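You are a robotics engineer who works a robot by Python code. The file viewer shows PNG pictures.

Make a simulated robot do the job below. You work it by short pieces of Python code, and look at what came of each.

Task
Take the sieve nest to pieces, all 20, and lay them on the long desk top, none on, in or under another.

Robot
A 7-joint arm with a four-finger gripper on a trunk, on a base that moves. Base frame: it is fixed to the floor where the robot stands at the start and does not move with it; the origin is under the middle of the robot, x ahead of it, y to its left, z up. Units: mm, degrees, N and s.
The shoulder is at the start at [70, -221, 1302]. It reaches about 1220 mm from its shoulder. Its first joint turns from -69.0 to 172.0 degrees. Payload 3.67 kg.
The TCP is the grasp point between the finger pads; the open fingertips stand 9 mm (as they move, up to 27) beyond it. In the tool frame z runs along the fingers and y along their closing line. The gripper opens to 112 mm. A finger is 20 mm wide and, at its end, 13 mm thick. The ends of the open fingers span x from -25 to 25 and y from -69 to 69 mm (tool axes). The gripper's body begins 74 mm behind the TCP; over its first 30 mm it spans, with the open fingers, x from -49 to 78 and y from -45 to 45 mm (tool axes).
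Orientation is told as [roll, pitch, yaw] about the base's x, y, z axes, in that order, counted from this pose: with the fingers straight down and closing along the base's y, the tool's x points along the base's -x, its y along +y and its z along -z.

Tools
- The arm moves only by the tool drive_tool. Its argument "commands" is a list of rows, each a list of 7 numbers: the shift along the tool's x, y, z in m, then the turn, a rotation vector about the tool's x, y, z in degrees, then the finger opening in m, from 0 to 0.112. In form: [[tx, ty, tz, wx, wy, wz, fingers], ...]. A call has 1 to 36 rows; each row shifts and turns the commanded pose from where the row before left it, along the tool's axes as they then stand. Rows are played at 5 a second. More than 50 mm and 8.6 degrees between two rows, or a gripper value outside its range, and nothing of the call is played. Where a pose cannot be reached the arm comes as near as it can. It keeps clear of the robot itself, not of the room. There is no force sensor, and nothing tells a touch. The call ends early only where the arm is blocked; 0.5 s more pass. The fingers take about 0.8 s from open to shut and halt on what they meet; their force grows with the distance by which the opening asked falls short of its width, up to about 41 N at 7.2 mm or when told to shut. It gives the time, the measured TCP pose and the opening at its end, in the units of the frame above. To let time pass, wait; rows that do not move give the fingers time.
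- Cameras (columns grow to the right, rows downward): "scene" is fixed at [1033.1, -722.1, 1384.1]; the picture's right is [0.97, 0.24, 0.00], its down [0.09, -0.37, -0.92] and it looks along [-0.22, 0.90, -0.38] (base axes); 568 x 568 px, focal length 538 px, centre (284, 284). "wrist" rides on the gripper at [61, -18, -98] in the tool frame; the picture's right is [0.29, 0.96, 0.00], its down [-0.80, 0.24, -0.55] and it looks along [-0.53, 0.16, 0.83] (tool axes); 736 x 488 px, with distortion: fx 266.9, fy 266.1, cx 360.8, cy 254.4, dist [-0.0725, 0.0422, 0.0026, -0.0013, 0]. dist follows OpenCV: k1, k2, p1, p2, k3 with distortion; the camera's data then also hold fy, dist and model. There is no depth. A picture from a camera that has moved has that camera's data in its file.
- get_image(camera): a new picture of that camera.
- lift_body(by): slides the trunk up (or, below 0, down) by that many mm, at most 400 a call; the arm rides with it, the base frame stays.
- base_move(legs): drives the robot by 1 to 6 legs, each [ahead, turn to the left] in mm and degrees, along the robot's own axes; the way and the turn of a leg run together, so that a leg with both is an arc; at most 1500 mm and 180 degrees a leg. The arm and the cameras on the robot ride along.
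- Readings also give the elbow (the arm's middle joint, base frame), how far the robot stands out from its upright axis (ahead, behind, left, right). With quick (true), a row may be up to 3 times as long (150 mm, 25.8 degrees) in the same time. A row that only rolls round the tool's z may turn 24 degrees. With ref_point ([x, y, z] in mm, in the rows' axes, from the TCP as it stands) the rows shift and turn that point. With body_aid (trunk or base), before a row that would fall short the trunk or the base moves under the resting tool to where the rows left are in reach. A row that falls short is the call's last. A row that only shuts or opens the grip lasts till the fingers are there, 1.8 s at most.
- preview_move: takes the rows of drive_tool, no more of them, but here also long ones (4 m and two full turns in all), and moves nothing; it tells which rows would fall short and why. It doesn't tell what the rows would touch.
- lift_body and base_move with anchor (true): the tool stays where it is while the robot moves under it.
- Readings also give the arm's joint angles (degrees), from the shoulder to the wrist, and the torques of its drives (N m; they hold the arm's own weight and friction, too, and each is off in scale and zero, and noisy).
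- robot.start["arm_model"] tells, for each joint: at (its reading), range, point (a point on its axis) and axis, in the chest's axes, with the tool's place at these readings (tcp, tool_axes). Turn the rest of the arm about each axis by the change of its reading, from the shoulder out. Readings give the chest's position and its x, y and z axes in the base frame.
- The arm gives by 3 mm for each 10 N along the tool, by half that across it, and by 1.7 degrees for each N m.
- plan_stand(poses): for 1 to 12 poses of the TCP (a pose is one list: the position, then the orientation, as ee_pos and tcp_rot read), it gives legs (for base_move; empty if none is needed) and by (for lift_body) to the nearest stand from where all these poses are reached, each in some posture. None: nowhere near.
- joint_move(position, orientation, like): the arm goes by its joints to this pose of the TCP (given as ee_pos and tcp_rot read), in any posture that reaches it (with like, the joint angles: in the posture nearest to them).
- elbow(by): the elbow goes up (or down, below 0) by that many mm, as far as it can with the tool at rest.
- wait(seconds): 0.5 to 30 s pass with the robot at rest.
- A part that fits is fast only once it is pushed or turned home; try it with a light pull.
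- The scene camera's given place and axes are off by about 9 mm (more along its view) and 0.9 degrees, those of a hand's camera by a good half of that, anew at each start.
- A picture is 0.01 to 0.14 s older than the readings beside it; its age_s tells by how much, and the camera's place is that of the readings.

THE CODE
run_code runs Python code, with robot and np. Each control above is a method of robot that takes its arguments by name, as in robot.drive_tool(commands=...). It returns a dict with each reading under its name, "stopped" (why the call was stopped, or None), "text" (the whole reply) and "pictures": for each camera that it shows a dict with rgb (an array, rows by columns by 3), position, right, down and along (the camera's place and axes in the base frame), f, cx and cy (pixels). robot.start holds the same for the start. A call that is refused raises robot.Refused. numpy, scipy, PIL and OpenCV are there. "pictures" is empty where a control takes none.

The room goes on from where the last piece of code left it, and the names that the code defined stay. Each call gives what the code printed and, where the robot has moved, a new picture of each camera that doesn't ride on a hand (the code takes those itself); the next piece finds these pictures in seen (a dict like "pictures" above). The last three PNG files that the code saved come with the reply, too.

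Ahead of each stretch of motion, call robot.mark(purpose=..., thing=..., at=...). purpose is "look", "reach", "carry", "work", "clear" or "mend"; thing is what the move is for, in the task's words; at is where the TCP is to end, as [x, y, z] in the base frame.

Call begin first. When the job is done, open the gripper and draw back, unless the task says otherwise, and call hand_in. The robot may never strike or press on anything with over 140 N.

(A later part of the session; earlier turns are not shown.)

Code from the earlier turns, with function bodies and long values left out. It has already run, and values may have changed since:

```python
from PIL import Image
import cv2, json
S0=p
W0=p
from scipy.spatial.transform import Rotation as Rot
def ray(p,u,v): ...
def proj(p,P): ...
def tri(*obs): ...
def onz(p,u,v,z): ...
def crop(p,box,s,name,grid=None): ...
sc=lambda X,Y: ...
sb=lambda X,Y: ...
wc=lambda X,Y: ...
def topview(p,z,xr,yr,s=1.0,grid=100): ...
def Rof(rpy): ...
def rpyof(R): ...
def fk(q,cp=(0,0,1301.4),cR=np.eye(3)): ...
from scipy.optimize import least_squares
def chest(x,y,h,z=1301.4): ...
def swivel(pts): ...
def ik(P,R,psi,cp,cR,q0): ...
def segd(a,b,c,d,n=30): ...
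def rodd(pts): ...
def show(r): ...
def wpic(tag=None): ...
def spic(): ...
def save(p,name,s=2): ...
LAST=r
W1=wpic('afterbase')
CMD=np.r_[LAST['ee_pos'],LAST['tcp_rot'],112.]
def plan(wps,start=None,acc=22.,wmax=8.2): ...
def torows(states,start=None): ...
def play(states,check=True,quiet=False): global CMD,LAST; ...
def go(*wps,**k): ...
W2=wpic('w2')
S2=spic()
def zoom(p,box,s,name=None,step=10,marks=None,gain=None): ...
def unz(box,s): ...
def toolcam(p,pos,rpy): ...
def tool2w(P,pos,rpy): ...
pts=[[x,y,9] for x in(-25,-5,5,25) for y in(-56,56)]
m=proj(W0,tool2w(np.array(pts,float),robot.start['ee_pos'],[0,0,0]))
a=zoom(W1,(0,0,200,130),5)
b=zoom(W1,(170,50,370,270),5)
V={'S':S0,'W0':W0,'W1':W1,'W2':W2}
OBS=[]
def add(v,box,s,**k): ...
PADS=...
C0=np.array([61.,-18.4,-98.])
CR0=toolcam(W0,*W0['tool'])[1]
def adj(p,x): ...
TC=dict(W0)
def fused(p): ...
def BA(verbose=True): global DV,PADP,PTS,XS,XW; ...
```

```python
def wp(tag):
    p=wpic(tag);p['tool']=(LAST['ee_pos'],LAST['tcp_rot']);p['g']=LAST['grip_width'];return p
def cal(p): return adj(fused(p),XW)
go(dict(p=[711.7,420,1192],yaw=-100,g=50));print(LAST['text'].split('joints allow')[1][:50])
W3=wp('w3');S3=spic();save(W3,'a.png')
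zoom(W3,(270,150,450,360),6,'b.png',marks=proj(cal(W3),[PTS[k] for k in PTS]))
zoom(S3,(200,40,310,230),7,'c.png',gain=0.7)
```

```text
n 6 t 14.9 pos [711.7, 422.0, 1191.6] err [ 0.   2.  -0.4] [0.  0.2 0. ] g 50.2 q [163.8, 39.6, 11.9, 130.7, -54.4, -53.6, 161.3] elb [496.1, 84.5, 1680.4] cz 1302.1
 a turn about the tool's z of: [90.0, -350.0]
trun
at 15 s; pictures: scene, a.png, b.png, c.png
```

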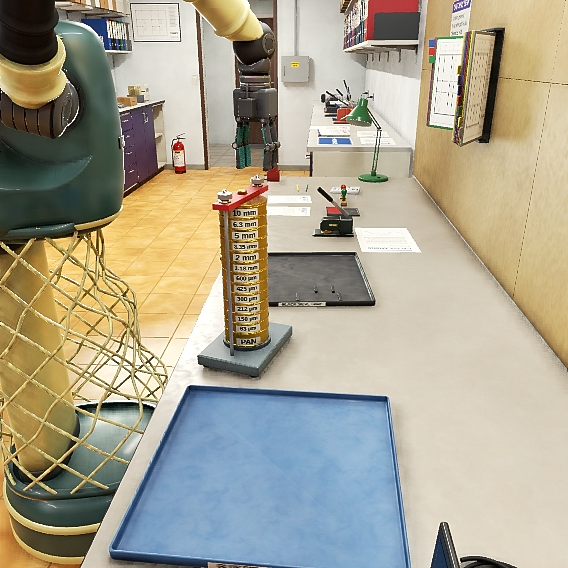

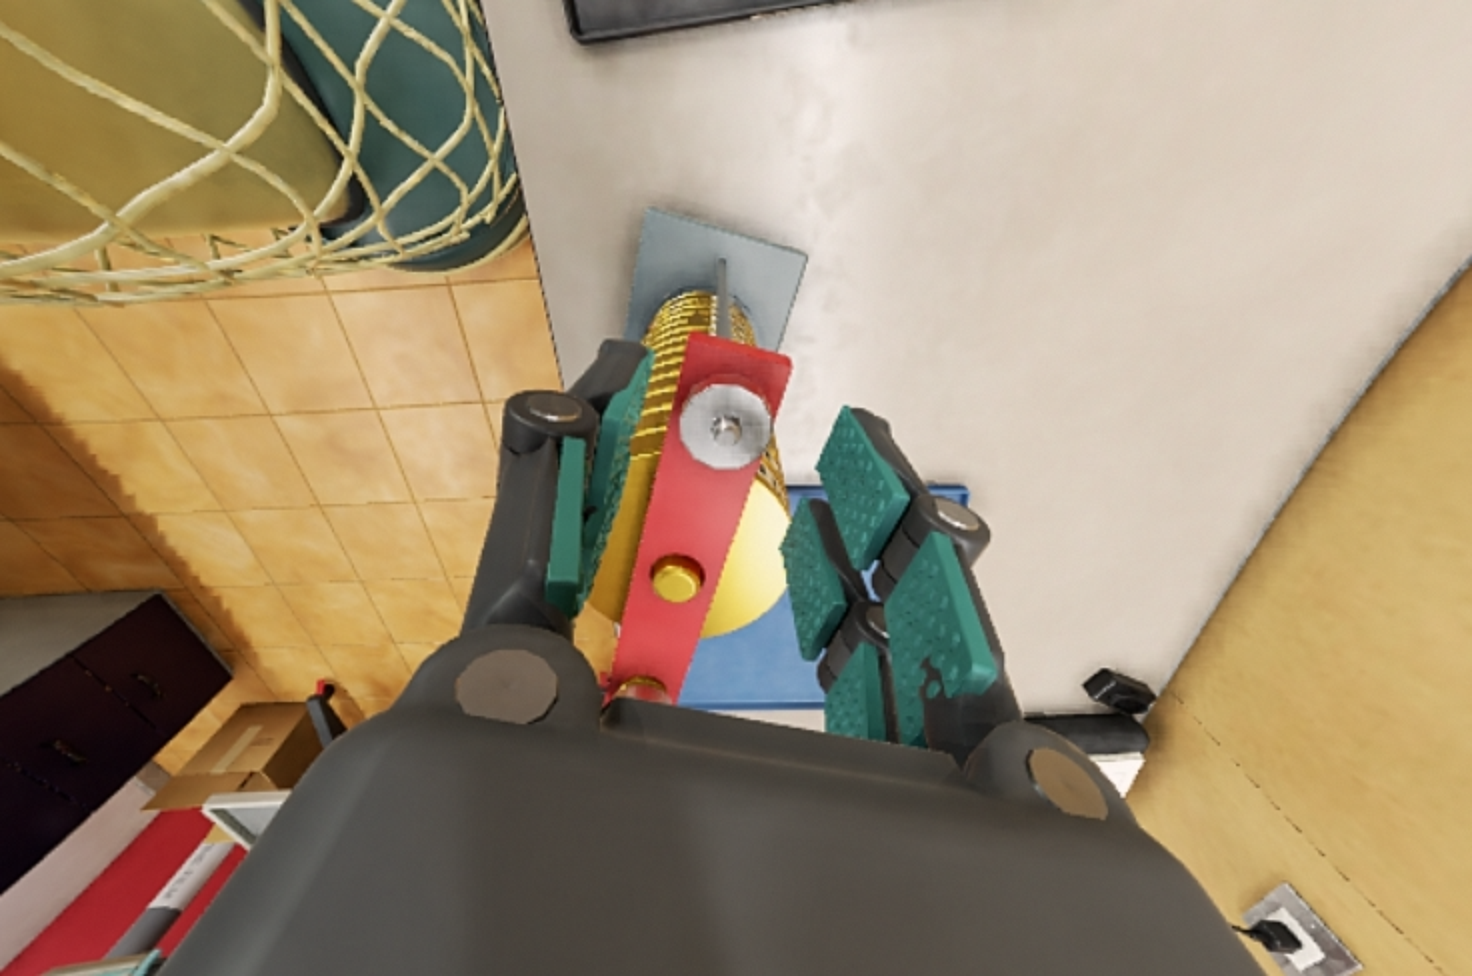

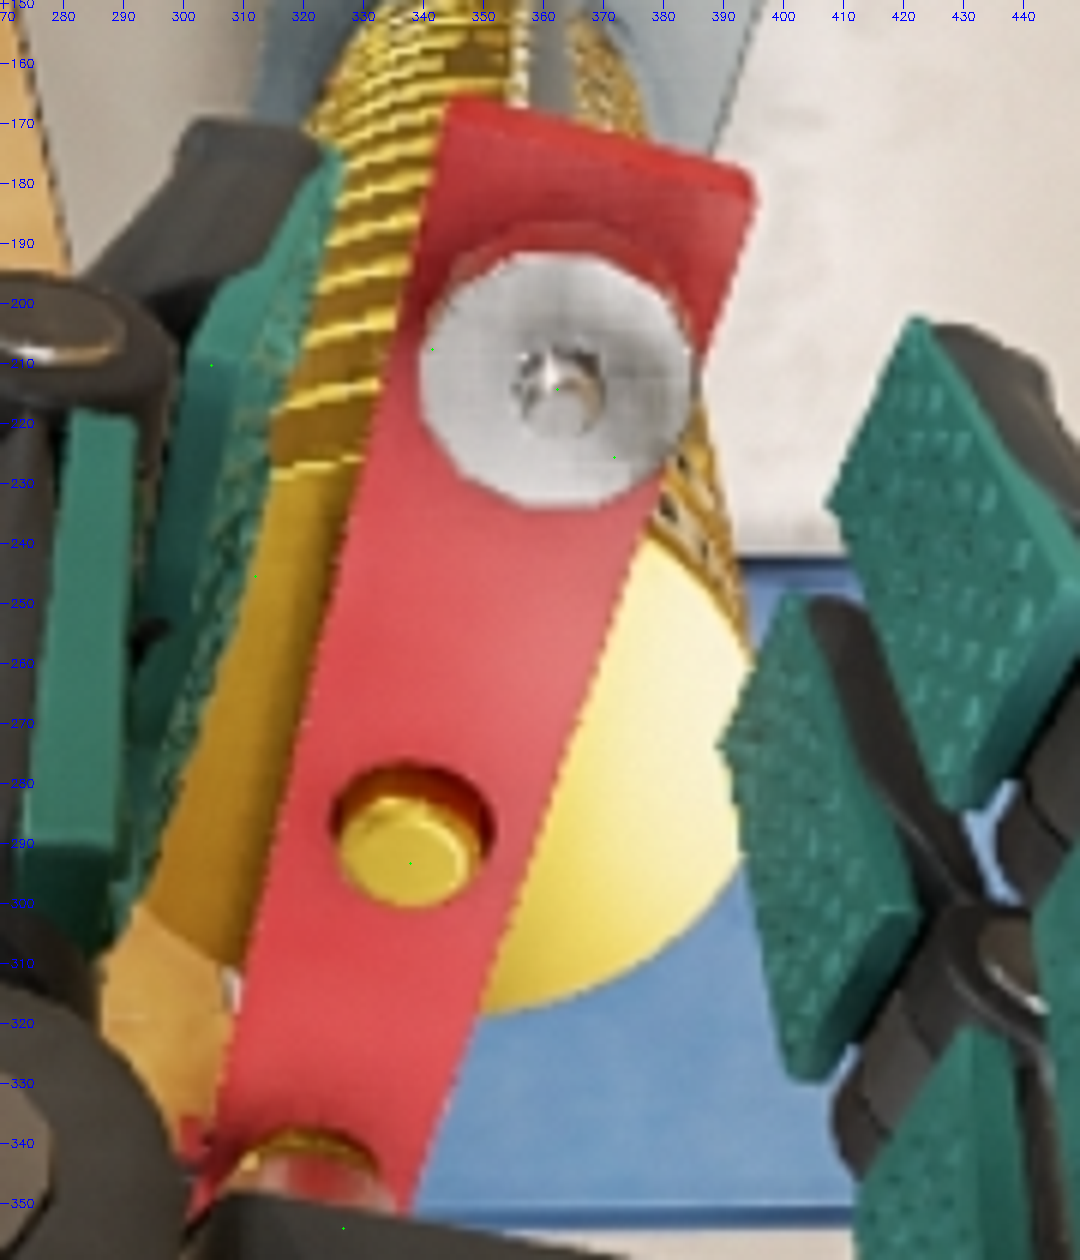

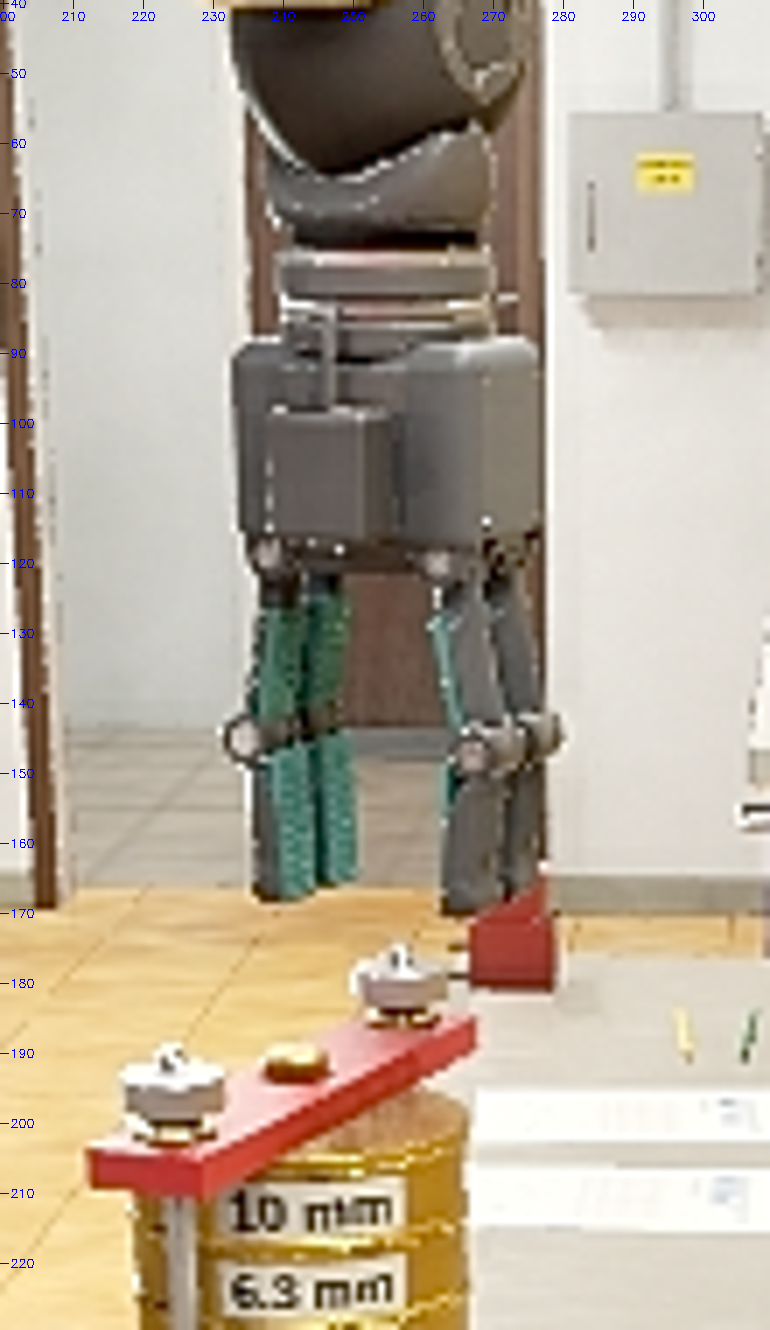

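```python
V['W3']=W3
add('W3',(270,150),6,nB=(556,379),knob=(409,862),barLN=(446,120,1),barLF=(757,200,1))
add('W3',(0,0),2,bNL=(649,208),bFL=(808,254),fB=(722,261),blue2=(968,486,1),bk1=(577,42,1.5))
add('W2',(270,120),6,barLN=(603,673,1),barLF=(738,782,1))
add('W0',(290,160),8,barLN=(938,1092,1),barRN=(160,815,1),barRF=(106,920,1))
add('S',(200,165),14,barLF=(955,285),barRN=(172,552),barRF=(405,568))
BA()
SC=adj(S0,XS)
def vert(p,uv,xy):
    o,d=ray(p,*uv);t=((np.array(xy)-o[:2])@d[:2])/(d[:2]@d[:2]);return (o+t*d).round(1)
f=unz((200,165),14)
dA=PTS['nA'][:2]-SC['position'][:2];dA/=np.linalg.norm(dA);A=PTS['nA'][:2]
for n,xy,rr in[('rodtop',(345,345),0),('nut top front',(345,425),15),('nut bot front',(345,492),15),('washer front top',(350,530),12),('washer front bot',(350,545),12)]: print(n,vert(SC,f(*xy),A-dA*rr))
print('bar bottom',vert(SC,f(405,645),PTS['barRF'][:2]))
f=unz((270,150),6);c=cal(W3);z=PTS['nB'][2]
print('nut dia',np.linalg.norm(onz(c,*f(418,375),z)-onz(c,*f(694,380),z)),np.linalg.norm(onz(c,*f(556,251),z)-onz(c,*f(556,508),z)))
tc=adj(TC,XW)
def ony(uv,y):
    o,d=ray(tc,*uv);return (o+d*(y-o[1])/d[1]).round(1)
def onx(uv,x):
    o,d=ray(tc,*uv);return (o+d*(x-o[0])/d[0]).round(1)
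print('w50',[ony(f(*a),25.1) for a in[(908,318),(826,505),(785,595),(716,745)]],onx(f(343,155),24.7))
f=unz((0,0),2);print('w85',[ony(f(*a),42.45) for a in[(908,435),(876,495),(861,524),(834,572)]],onx(f(581,340),24.7))
```

```text
cost 20.1 xw [-0.94 -0.81 -9.6   0.45  0.23  0.23] [0.36 0.62 1.8  0.12 0.12 0.11] xs [ 6.1   0.58  1.99 -0.3   0.8   0.69] pad [ 5.2 24.7 55.8  9.1] cam in tool [  66.5  -21.  -105.5]
bFL [787.8 435.8 775.8] [1.3 1.3 2.9]
bFR [757.9 231.4 775.9] [1.7 1.9 2.9]
bNL [642.7 456.7 775.9] [1.2 1.2 2.9]
bNR [612.1 251.3 775.7] [1.6 1.7 2.9]
barLF [ 732.4  436.7 1121.9] [0.9 1.1 2.2]
barLN [ 697.1  442.  1122. ] [0.8 1.1 2.7]
barRF [ 704.   243.7 1122.5] [1.6 1.9 2.2]
barRN [ 669.1  249.  1122.2] [1.5 1.8 2.2]
bk1 [581.6 564.9 759.9] [1.5 1.4 3.2]
bk2 [974.3 661.  760.7] [2.7 2.5 3.3]
bk3 [482.9 958.  760.1] [2.7 2.8 3.3]
bk4 [ 880.9 1057.2  760.5] [3.7 3.9 3.4]
blue1 [627.1 155.8 760.3] [1.9 2.3 3.1]
blue2 [1032.8  207.1  760.2] [3.1 2.6 3.2]
blue3 [ 679.3 -248.5  760.4] [2.9 3.2 3.3]
fA [688.9 266.  776. ] [1.3 1.4 2.9]
fB [711.7 420.7 776. ] [0.9 1.1 2.9]
knob [ 700.6  342.9 1130.9] [0.7 1.  1.8]
nA [ 689.1  265.8 1140.8] [1.1 1.2 1.8]
nB [ 711.6  420.7 1140.7] [0.6 0.9 1.8]
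[('W1', 'bNL', array([-0.7,  2.3])), ('S', 'blue2', array([-1.9,  0.4]))]
rodtop [ 689.5  265.9 1148.1]
nut top front [ 694.   251.6 1140.3]
nut bot front [ 693.5  251.5 1130.9]
washer front top [ 692.9  254.4 1124.8]
washer front bot [ 692.8  254.4 1122.7]
bar bottom [ 703.9  243.7 1111.9]
nut dia 29.234397548093945 29.806207407182786
w50 [array([24.8, 25.1, 25.5]), array([ 5.4, 25.1, 25.2]), array([-5.1, 25.1, 25.4]), array([-24.5,  25.1,  25.8])] [ 24.7 -25.3  25.3]
w85 [array([24.4, 42.4, 19.2]), array([ 5.1, 42.4, 19.4]), array([-4.9, 42.4, 19.2]), array([-24.1,  42.4,  19.9])] [ 24.7 -42.1  18.9]
at 15 s; pictures: none, as the robot has not moved
```

```python
def tip(w): return 9+np.sqrt(61**2-(w/2-13)**2)-43.3
def grip(g,n=1):
    s=CMD.copy();s[6]=g;return play([s]*n,check=False)
go(dict(p=[711.6,420.2,1155.5],yaw=-104,g=42,v=15))
W4=wp('w4')
grip(15)
W5=wp('w5');S5=spic()
a=zoom(W4,(290,160,450,310),5,marks=proj(cal(W4),[PTS['nB']]));b=zoom(W5,(290,160,450,310),5,marks=proj(cal(W5),[PTS['nB']]))
Image.fromarray(np.hstack([a,b])).save('a.png')
zoom(S5,(205,140,295,220),10,'b.png',gain=0.8)
print(LAST['joint torques'])
```

```text
n 3 t 16.3 pos [711.5, 420.2, 1156.0] err [-0.1  0.   0.5] [ 0.2  0.  -0.1] g 42.0 q [160.7, 38.0, 10.0, 131.7, -57.0, -48.4, 166.7] elb [511.4, 101.2, 1681.1] cz 1303.2
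n 1 t 16.9 pos [711.9, 420.7, 1157.2] err [0.3 0.5 1.7] [ 0.3 -0.1 -0. ] g 26.4 q [160.7, 38.0, 10.0, 131.6, -57.1, -48.3, 166.6] elb [511.4, 101.2, 1681.1] cz 1303.2
[24.2, -17.86, 12.84, -6.34, 0.52, -0.56, 0.24]
at 17 s; pictures: scene, a.png, b.png
```

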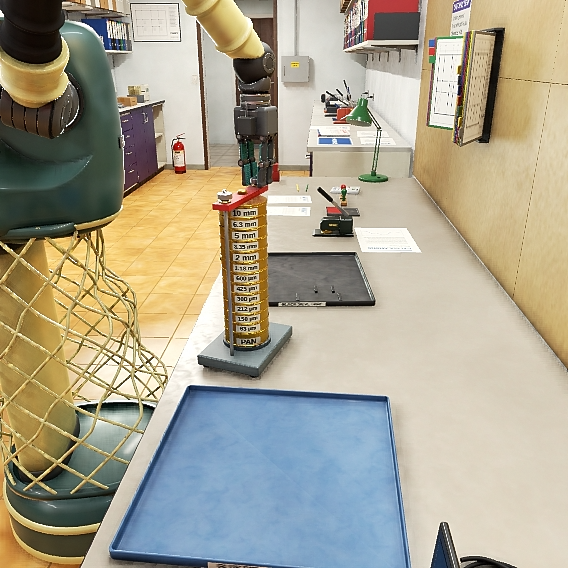

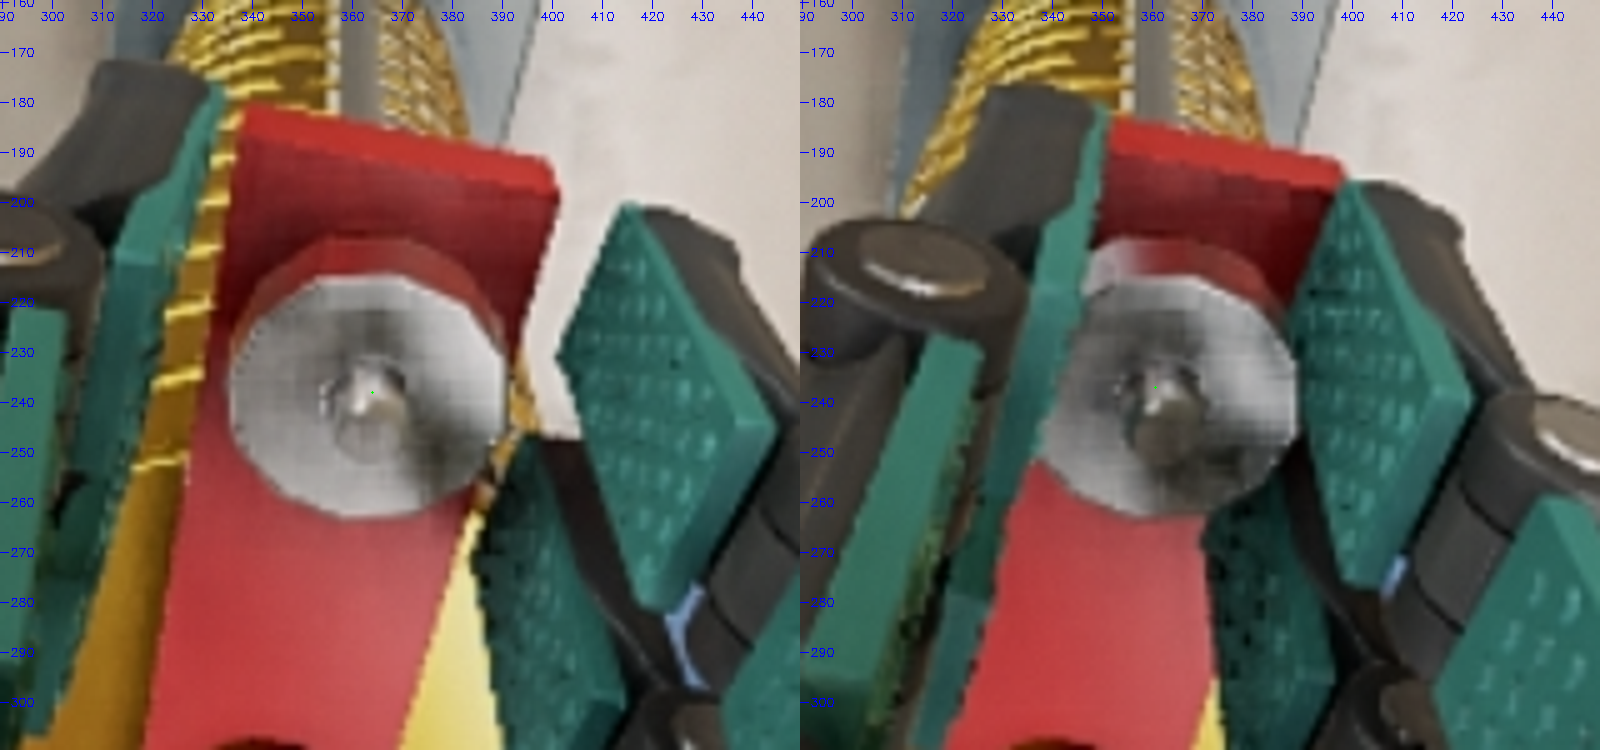

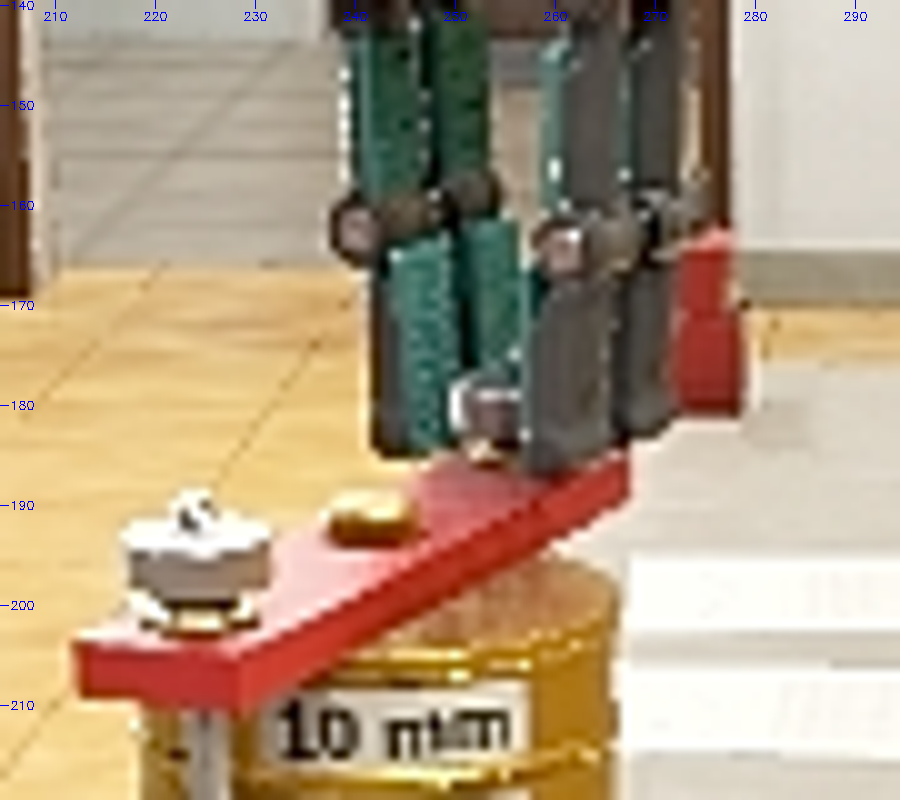

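```python
def roll(dyaw,g=None,wmax=23.5,acc=9.):
    # pure roll rows, eased at both ends
    n=2
    while True:
        w=np.minimum(np.minimum(acc*np.arange(1,n+1),acc*np.arange(n,0,-1)),wmax)
        if w.sum()>=abs(dyaw): break
        n+=1
    c=np.cumsum(w)/w.sum()*dyaw;out=[]
    for a in c:
        s=CMD.copy();s[5]+=a
        if g is not None: s[6]=g
        out.append(s)
    return out
robot.mark(purpose='work',thing='left nut of the sieve nest',at=[712,420,1157])
play(roll(110,wmax=16,acc=5));print(LAST['joint torques'])
W6=wp('w6');S6=spic()
zoom(W6,(290,160,450,310),6,'a.png',marks=proj(cal(W6),[PTS[k] for k in PTS]))
Image.fromarray(np.hstack([zoom(S5,(190,140,300,390),5),zoom(S6,(190,140,300,390),5)])).save('b.png')
```

```text
n 10 t 19.3 pos [712.1, 421.2, 1157.6] err [0.5 1.  2.1] [ 0.  -0.1 -0.1] g 25.3 q [153.6, 54.1, 24.6, 131.7, -69.3, -64.6, 66.8] elb [548.3, 12.2, 1571.0] cz 1303.0
[23.44, -21.87, 15.44, -2.99, 0.86, -0.99, 0.11]
at 19 s; pictures: scene, a.png, b.png
```

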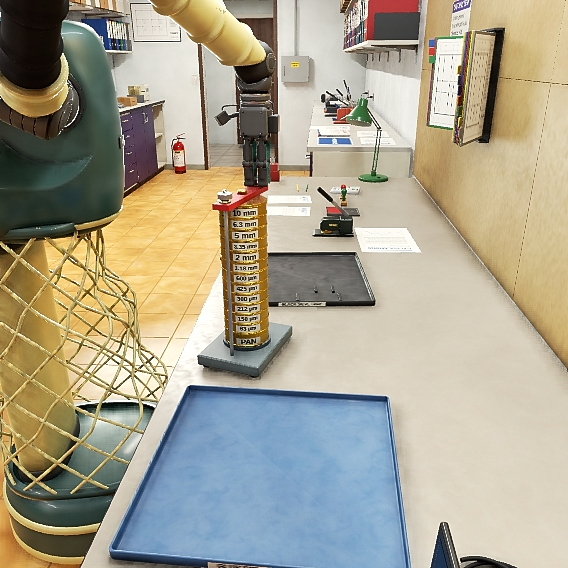

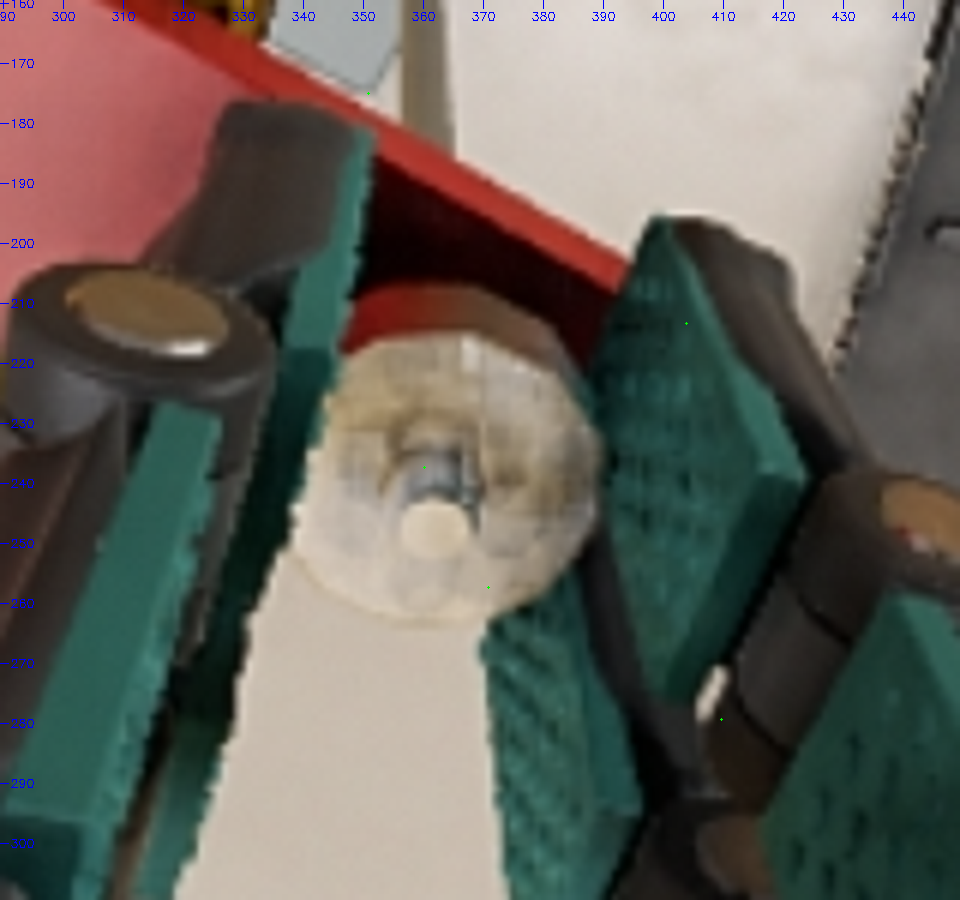

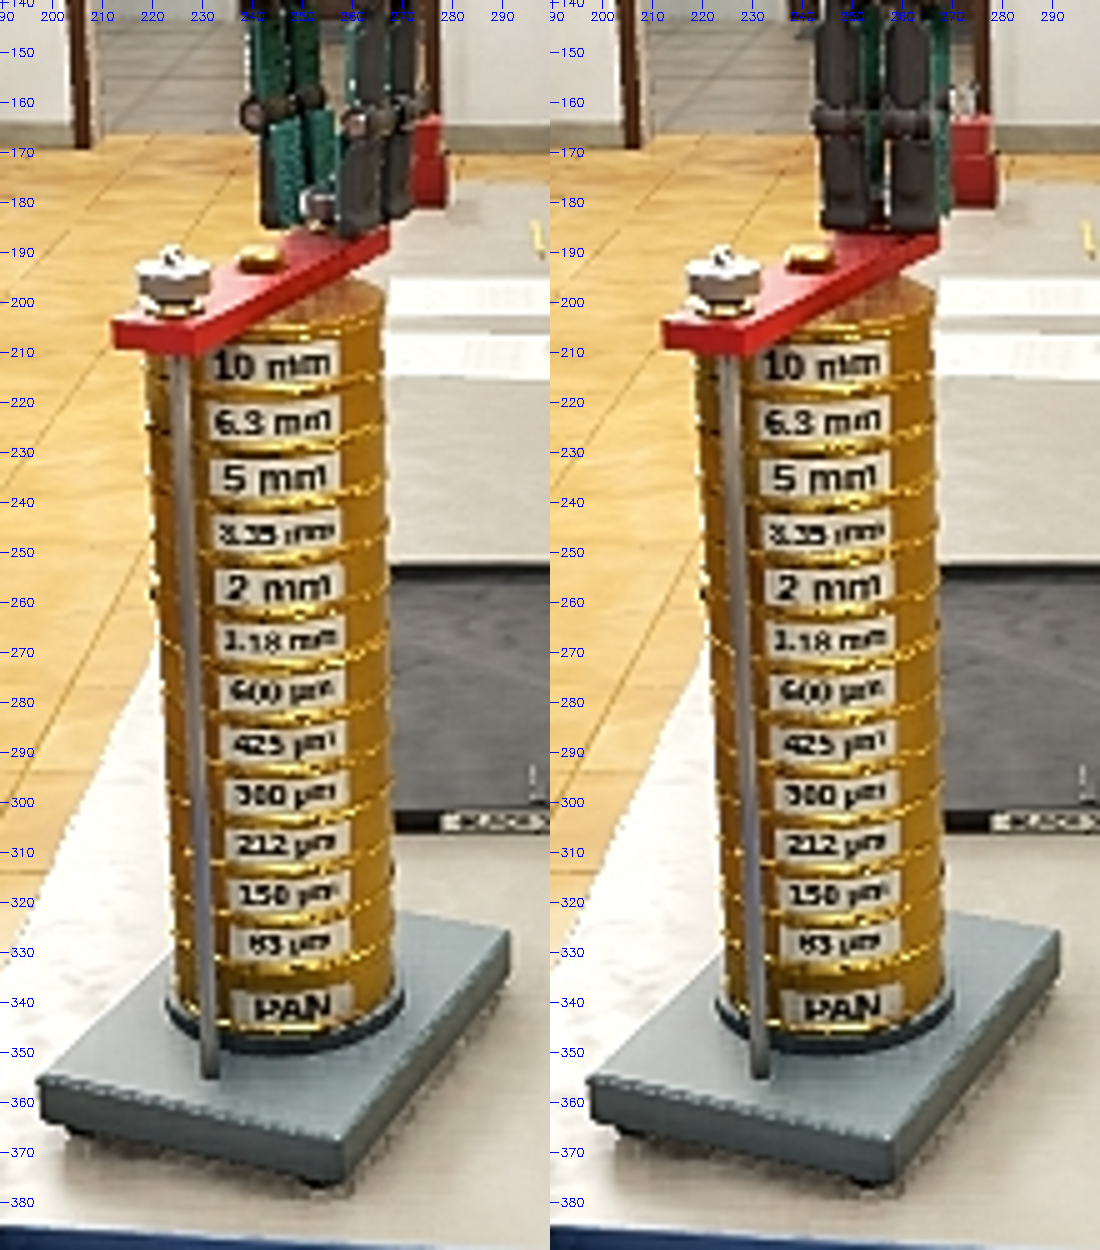

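```python
def screw(dyaw,dz,g=None):
    st=roll(dyaw,g);z0=CMD[2];y0=CMD[5]
    for s in st: s[2]=z0+dz*(s[5]-y0)/dyaw
    return st
try:
    play(screw(222,3.0))
except robot.Refused as e:
    print('refused',e)
print(LAST['joint torques'])
W7=wp('w7');S7=spic()
zoom(W7,(290,160,450,310),6,'a.png',marks=proj(cal(W7),[PTS[k] for k in PTS]))
Image.fromarray(np.hstack([zoom(S5,(220,150,290,210),10),zoom(S7,(220,150,290,210),10)])).save('b.png')
```

```text
n 12 t 22.0 pos [712.2, 420.2, 1157.3] err [ 0.6  0.  -1.2] [ 0.2 -0.1  0. ] g 25.3 q [139.7, 64.6, 43.6, 131.6, -75.2, -77.7, -151.2] elb [572.3, -29.0, 1471.2] cz 1303.4
[26.31, -20.47, 18.46, -4.29, 0.4, -1.09, 0.15]
at 22 s; pictures: scene, a.png, b.png
```

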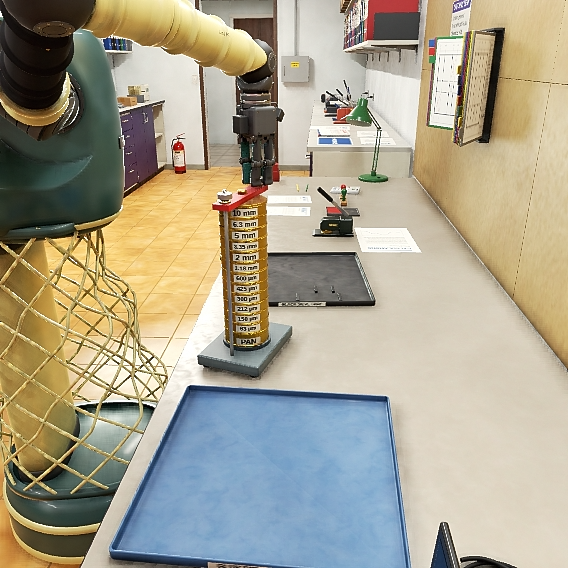

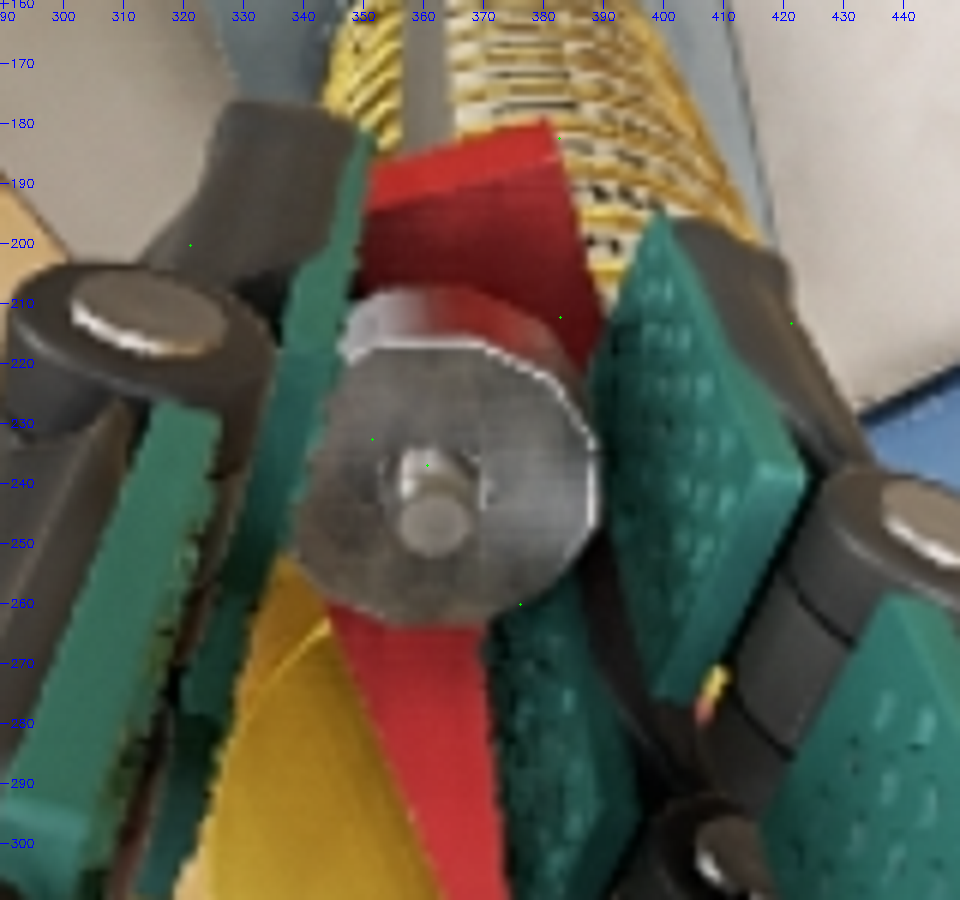

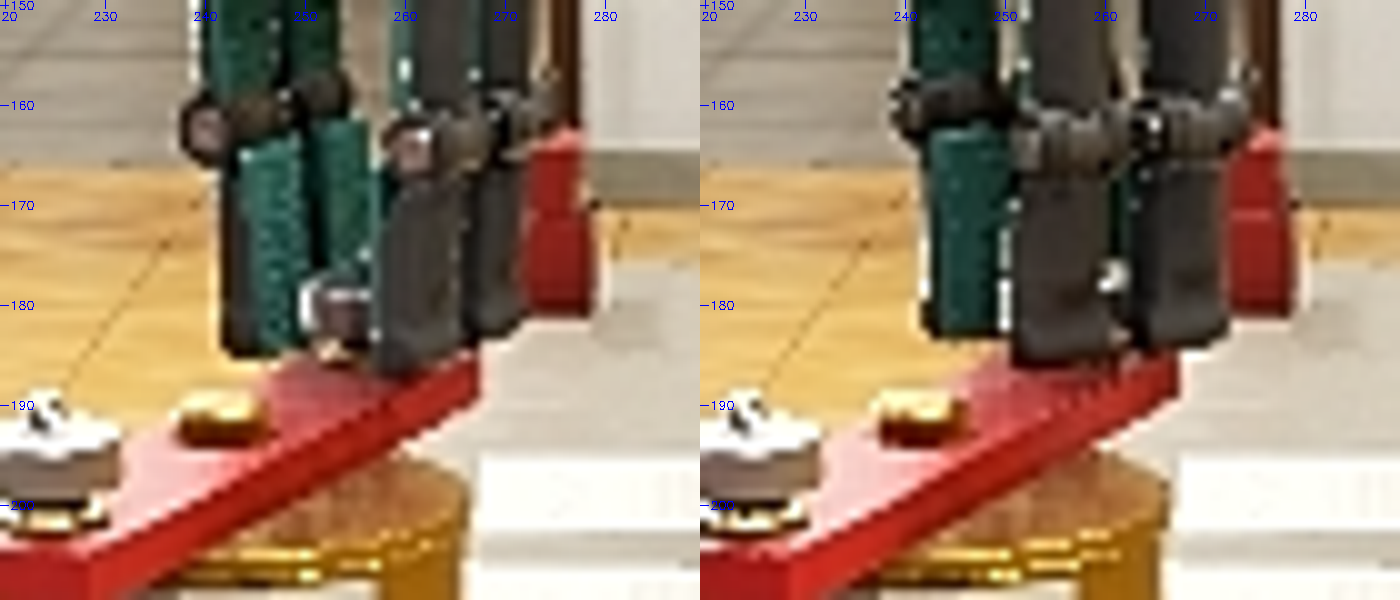

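```python
print(LAST['text'].split('joints allow')[1][:50])
go(dict(z=CMD[2]+2.5,v=3));print(LAST['joint torques'])
W8=wp('w8')
Image.fromarray(np.hstack([zoom(W7,(325,175,405,275),8),zoom(W8,(325,175,405,275),8)])).save('a.png')
```

```text
a turn about the tool's z of: [360.0, -20.0]
trun
n 1 t 22.3 pos [712.2, 420.2, 1157.3] err [ 0.6  0.  -3.7] [ 0.2 -0.1  0. ] g 25.3 q [139.7, 64.6, 43.6, 131.6, -75.2, -77.7, -151.3] elb [572.3, -29.0, 1471.2] cz 1303.3
[30.31, -20.39, 20.17, -5.06, 0.23, -1.17, 0.26]
at 22 s; pictures: scene, a.png
```

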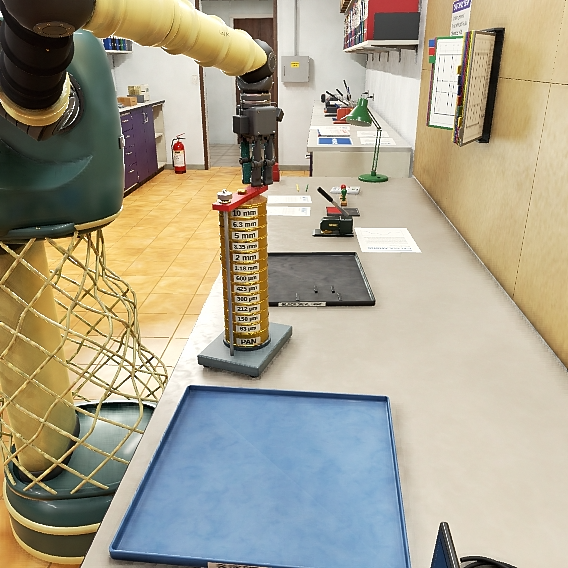

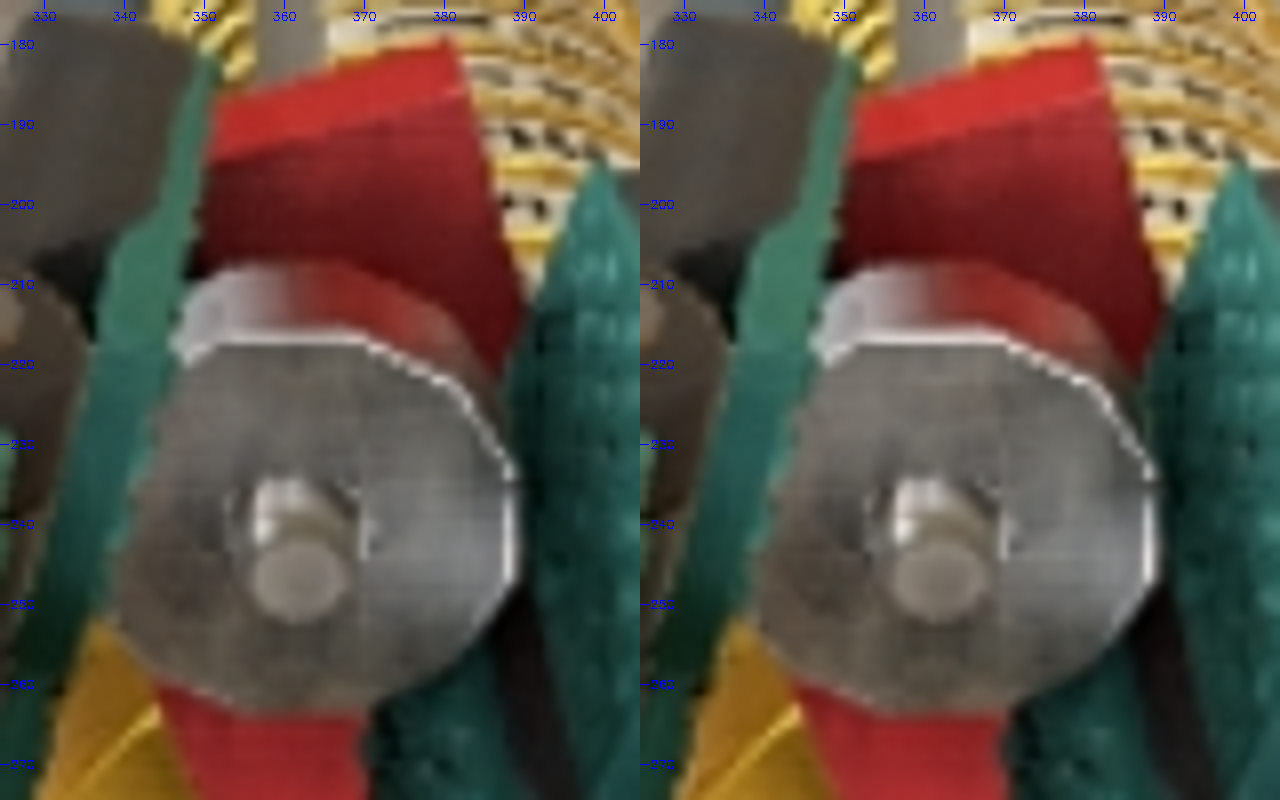

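```python
def rewind(yaw,z,g=40):
    global CMD
    s0=CMD.copy();a=CMD.copy();a[6]=g;b=a.copy();b[2]=z
    CMD=b;st=roll(yaw-b[5]);CMD=s0
    play([a]+st)
def stroke(dyaw,dz):
    global CMD
    s0=CMD.copy();a=CMD.copy();a[6]=15;CMD=a;st=screw(dyaw,dz);CMD=s0
    play([a]+st);print(LAST['joint torques'])
rewind(-86,1157.0)
W9=wp('w9')
stroke(326,5.0)
W10=wp('w10')
Image.fromarray(np.hstack([zoom(w,(325,175,405,275),6) for w in(W4,W9,W10)])).save('a.png')
```

```text
n 17 t 26.4 pos [711.1, 422.3, 1156.9] err [-0.5  2.1 -0.1] [-0.1 -0.  -0.1] g 40.4 q [159.6, 42.1, 13.4, 131.6, -60.5, -52.8, 151.9] elb [518.4, 76.6, 1656.0] cz 1300.3
n 17 t 30.6 pos [711.8, 420.9, 1158.2] err [ 0.2  0.7 -3.8] [0.1 0.  0.4] g 25.6 q [138.9, 65.0, 44.9, 131.6, -75.3, -78.4, -163.3] elb [571.5, -28.3, 1468.1] cz 1303.0
[30.51, -20.33, 21.39, -5.81, -0.09, -0.92, 0.26]
at 31 s; pictures: scene, a.png
```

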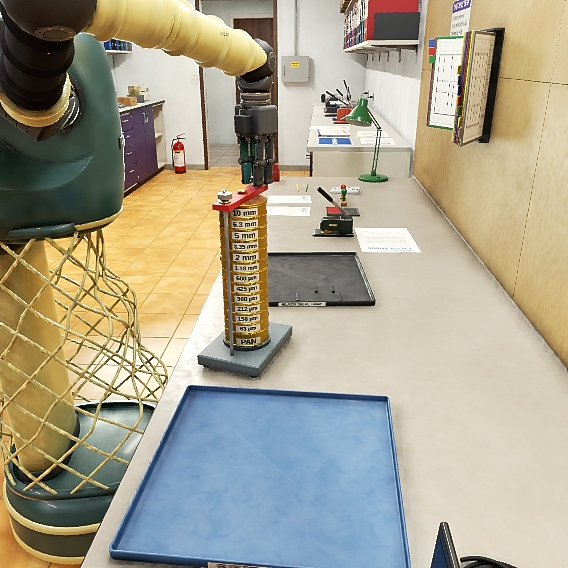

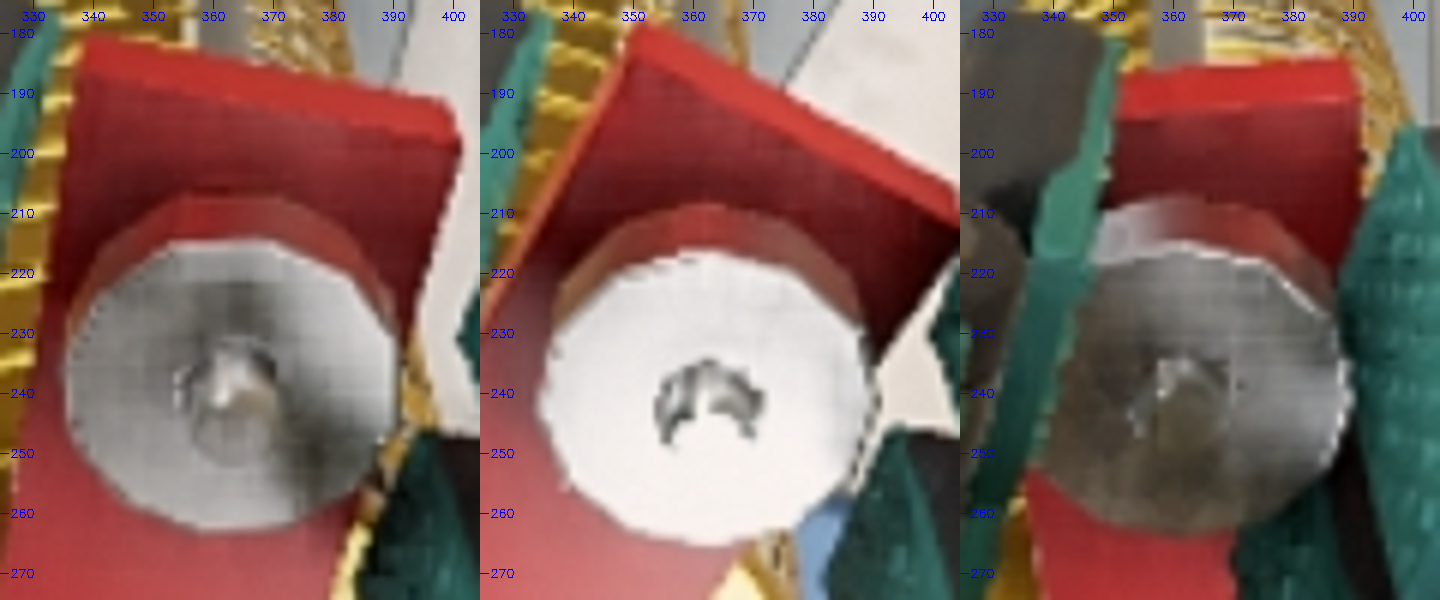

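```python
zg=1158.2;nst=2
for i in range(3):
    rewind(-84,zg)
    stroke(324,5.0);nst+=1
    e=LAST['ee_pos'][2]-CMD[2];zg+=1.15
    if e>-1.8: print('FREE after',nst);break
W11=wp('w11');S11=spic()
zoom(W11,(300,165,430,295),7,'a.png')
zoom(S11,(205,140,295,220),10,'b.png',gain=0.8)
```

```text
Traceback (most recent call last):
  File "code18", line 4, in <module>
    rewind(-84,zg)
    ~~~~~~^^^^^^^^
  File "code17", line 6, in rewind
    play([a]+st)
    ~~~~^^^^^^^^
  File "code7", line 49, in play
    r=robot.drive_tool(commands=rows);LAST=r;CMD=np.array(st[-1],float);LOG.append((CMD.copy(),{k:v for k,v in r.items() if k not in('pictures','text')}))
Refused: row 2 steps farther than a row can; nothing moved
at 31 s; pictures: scene
```

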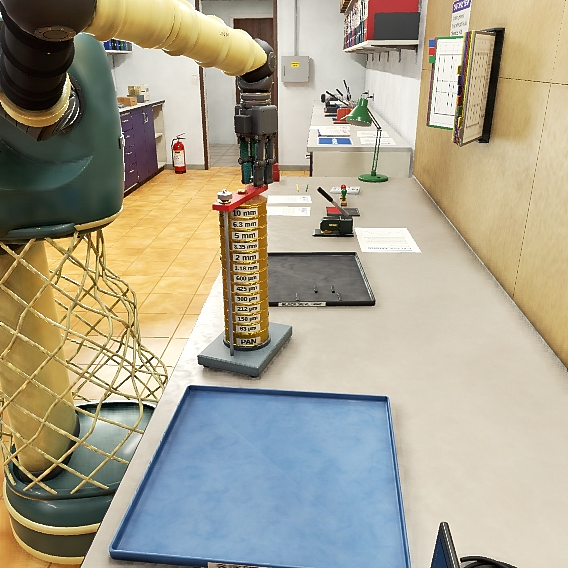

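```python
def rewind(yaw,z,g=40):
    global CMD
    s0=CMD.copy();a=CMD.copy();a[6]=g;a[2]=z
    CMD=a;st=roll(yaw-a[5]);CMD=s0
    play([a,a]+st)
zg=1158.2;nst=2
for i in range(3):
    rewind(-84,zg)
    stroke(324,5.0);nst+=1
    e=LAST['ee_pos'][2]-CMD[2];zg+=1.15
    if e>-1.8: print('FREE after',nst);break
W11=wp('w11');S11=spic()
zoom(W11,(300,165,430,295),7,'a.png')
zoom(S11,(205,140,295,220),10,'b.png',gain=0.8)
```

```text
n 18 t 34.7 pos [711.4, 420.1, 1158.8] err [-0.2 -0.1  0.6] [-0.2  0.2 -0.3] g 40.5 q [159.0, 44.3, 15.1, 131.5, -62.1, -55.0, 151.4] elb [525.8, 62.8, 1643.7] cz 1301.0
n 17 t 38.7 pos [712.7, 421.5, 1159.3] err [ 1.1  1.3 -3.9] [0.2 0.1 0.2] g 26.2 q [138.1, 65.3, 45.6, 131.6, -75.7, -78.7, -163.1] elb [571.3, -32.7, 1468.1] cz 1304.3
[27.36, -18.89, 19.36, -3.23, 0.83, -1.28, 0.29]
n 18 t 42.7 pos [712.0, 420.2, 1159.7] err [0.4 0.  0.3] [ 0.  -0.1 -0.3] g 39.9 q [158.6, 45.4, 15.9, 131.5, -62.9, -56.0, 152.0] elb [524.9, 58.2, 1634.2] cz 1300.9
n 17 t 46.7 pos [712.2, 419.2, 1160.6] err [ 0.6 -1.  -3.8] [-0.2  0.   0.1] g 27.5 q [137.8, 65.4, 46.4, 131.6, -75.5, -79.6, -162.9] elb [571.2, -32.6, 1464.7] cz 1300.3
[31.93, -20.41, 23.27, -6.43, -0.19, 0.31, 0.11]
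n 18 t 50.8 pos [710.9, 421.0, 1160.8] err [-0.7  0.8  0.3] [-0.1  0.1 -0.3] g 40.7 q [158.1, 47.0, 17.5, 131.6, -64.0, -57.8, 153.1] elb [532.4, 48.2, 1622.6] cz 1301.5
n 17 t 54.8 pos [713.0, 420.4, 1163.8] err [ 1.4  0.2 -1.7] [ 0.3 -0.3 -0.1] g 26.4 q [137.8, 65.7, 46.9, 131.6, -75.5, -79.5, -162.8] elb [572.6, -32.8, 1461.0] cz 1302.2
[26.27, -21.31, 18.18, -2.77, 0.72, -0.12, 0.2]
FREE after 5
at 55 s; pictures: scene, a.png, b.png
```

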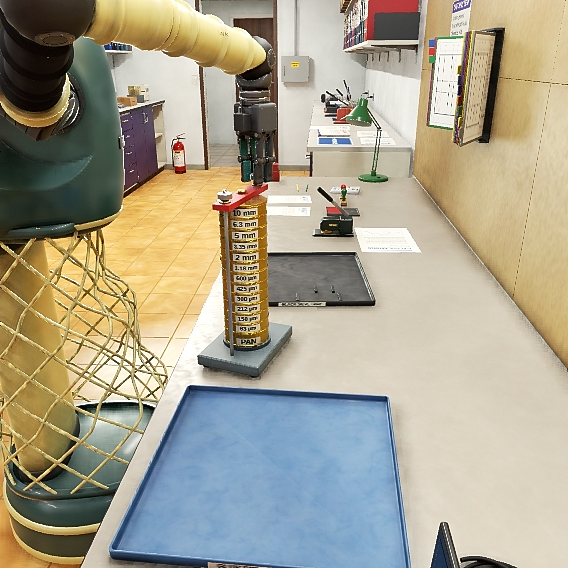

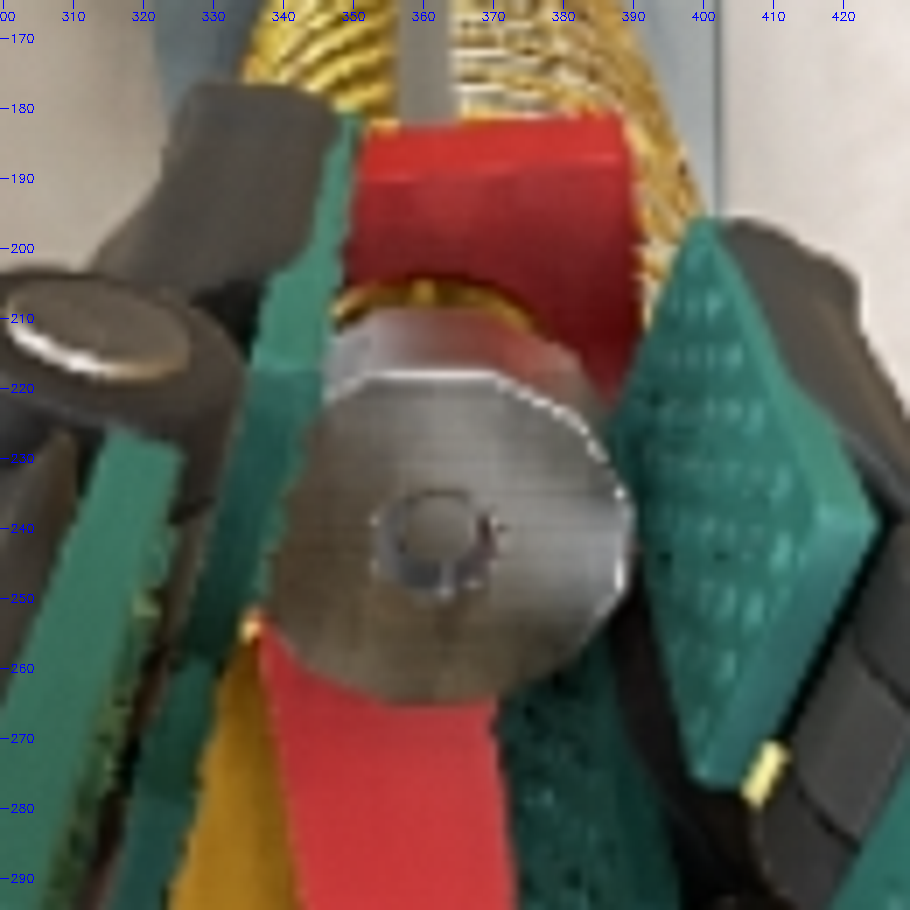

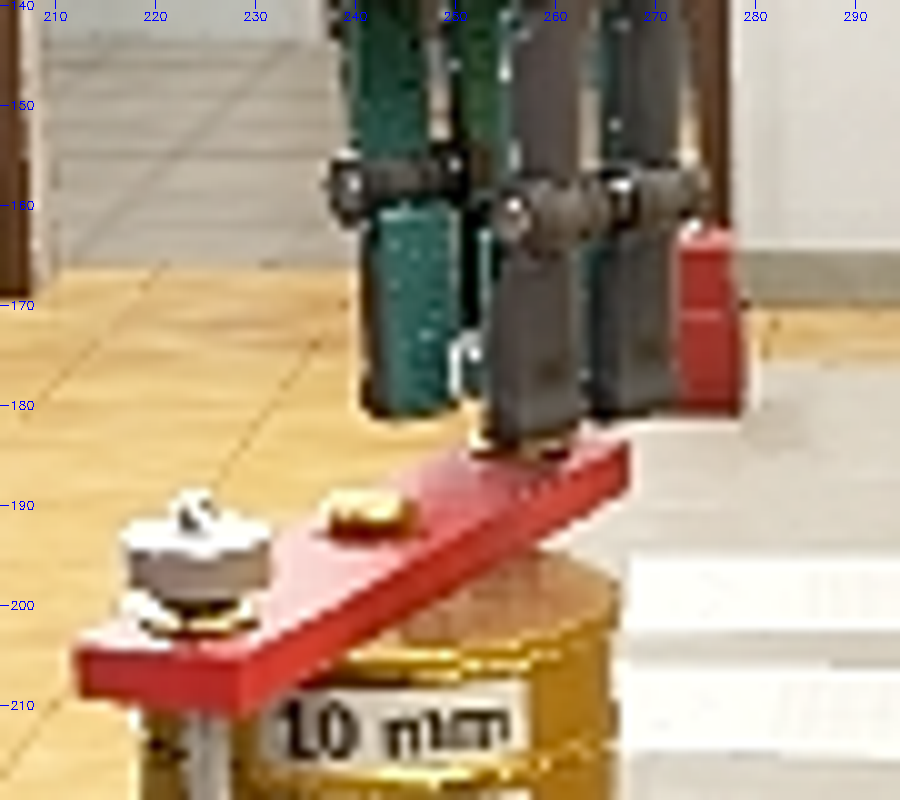

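```python
go(dict(z=CMD[2]+3,v=3));print(LAST['joint torques'])
W12=wp('w12')
Image.fromarray(np.hstack([zoom(w,(325,175,405,275),8) for w in(W11,W12)])).save('a.png')
```

```text
n 2 t 58.1 pos [710.7, 420.1, 1166.4] err [-0.9 -0.1 -2.1] [ 0.3 -0.3 -0.1] g 26.4 q [138.0, 65.7, 46.9, 131.6, -75.2, -79.7, -162.9] elb [569.1, -31.5, 1459.5] cz 1302.2
[26.74, -20.03, 17.87, -3.11, 0.7, -0.36, 0.16]
at 58 s; pictures: scene, a.png
```

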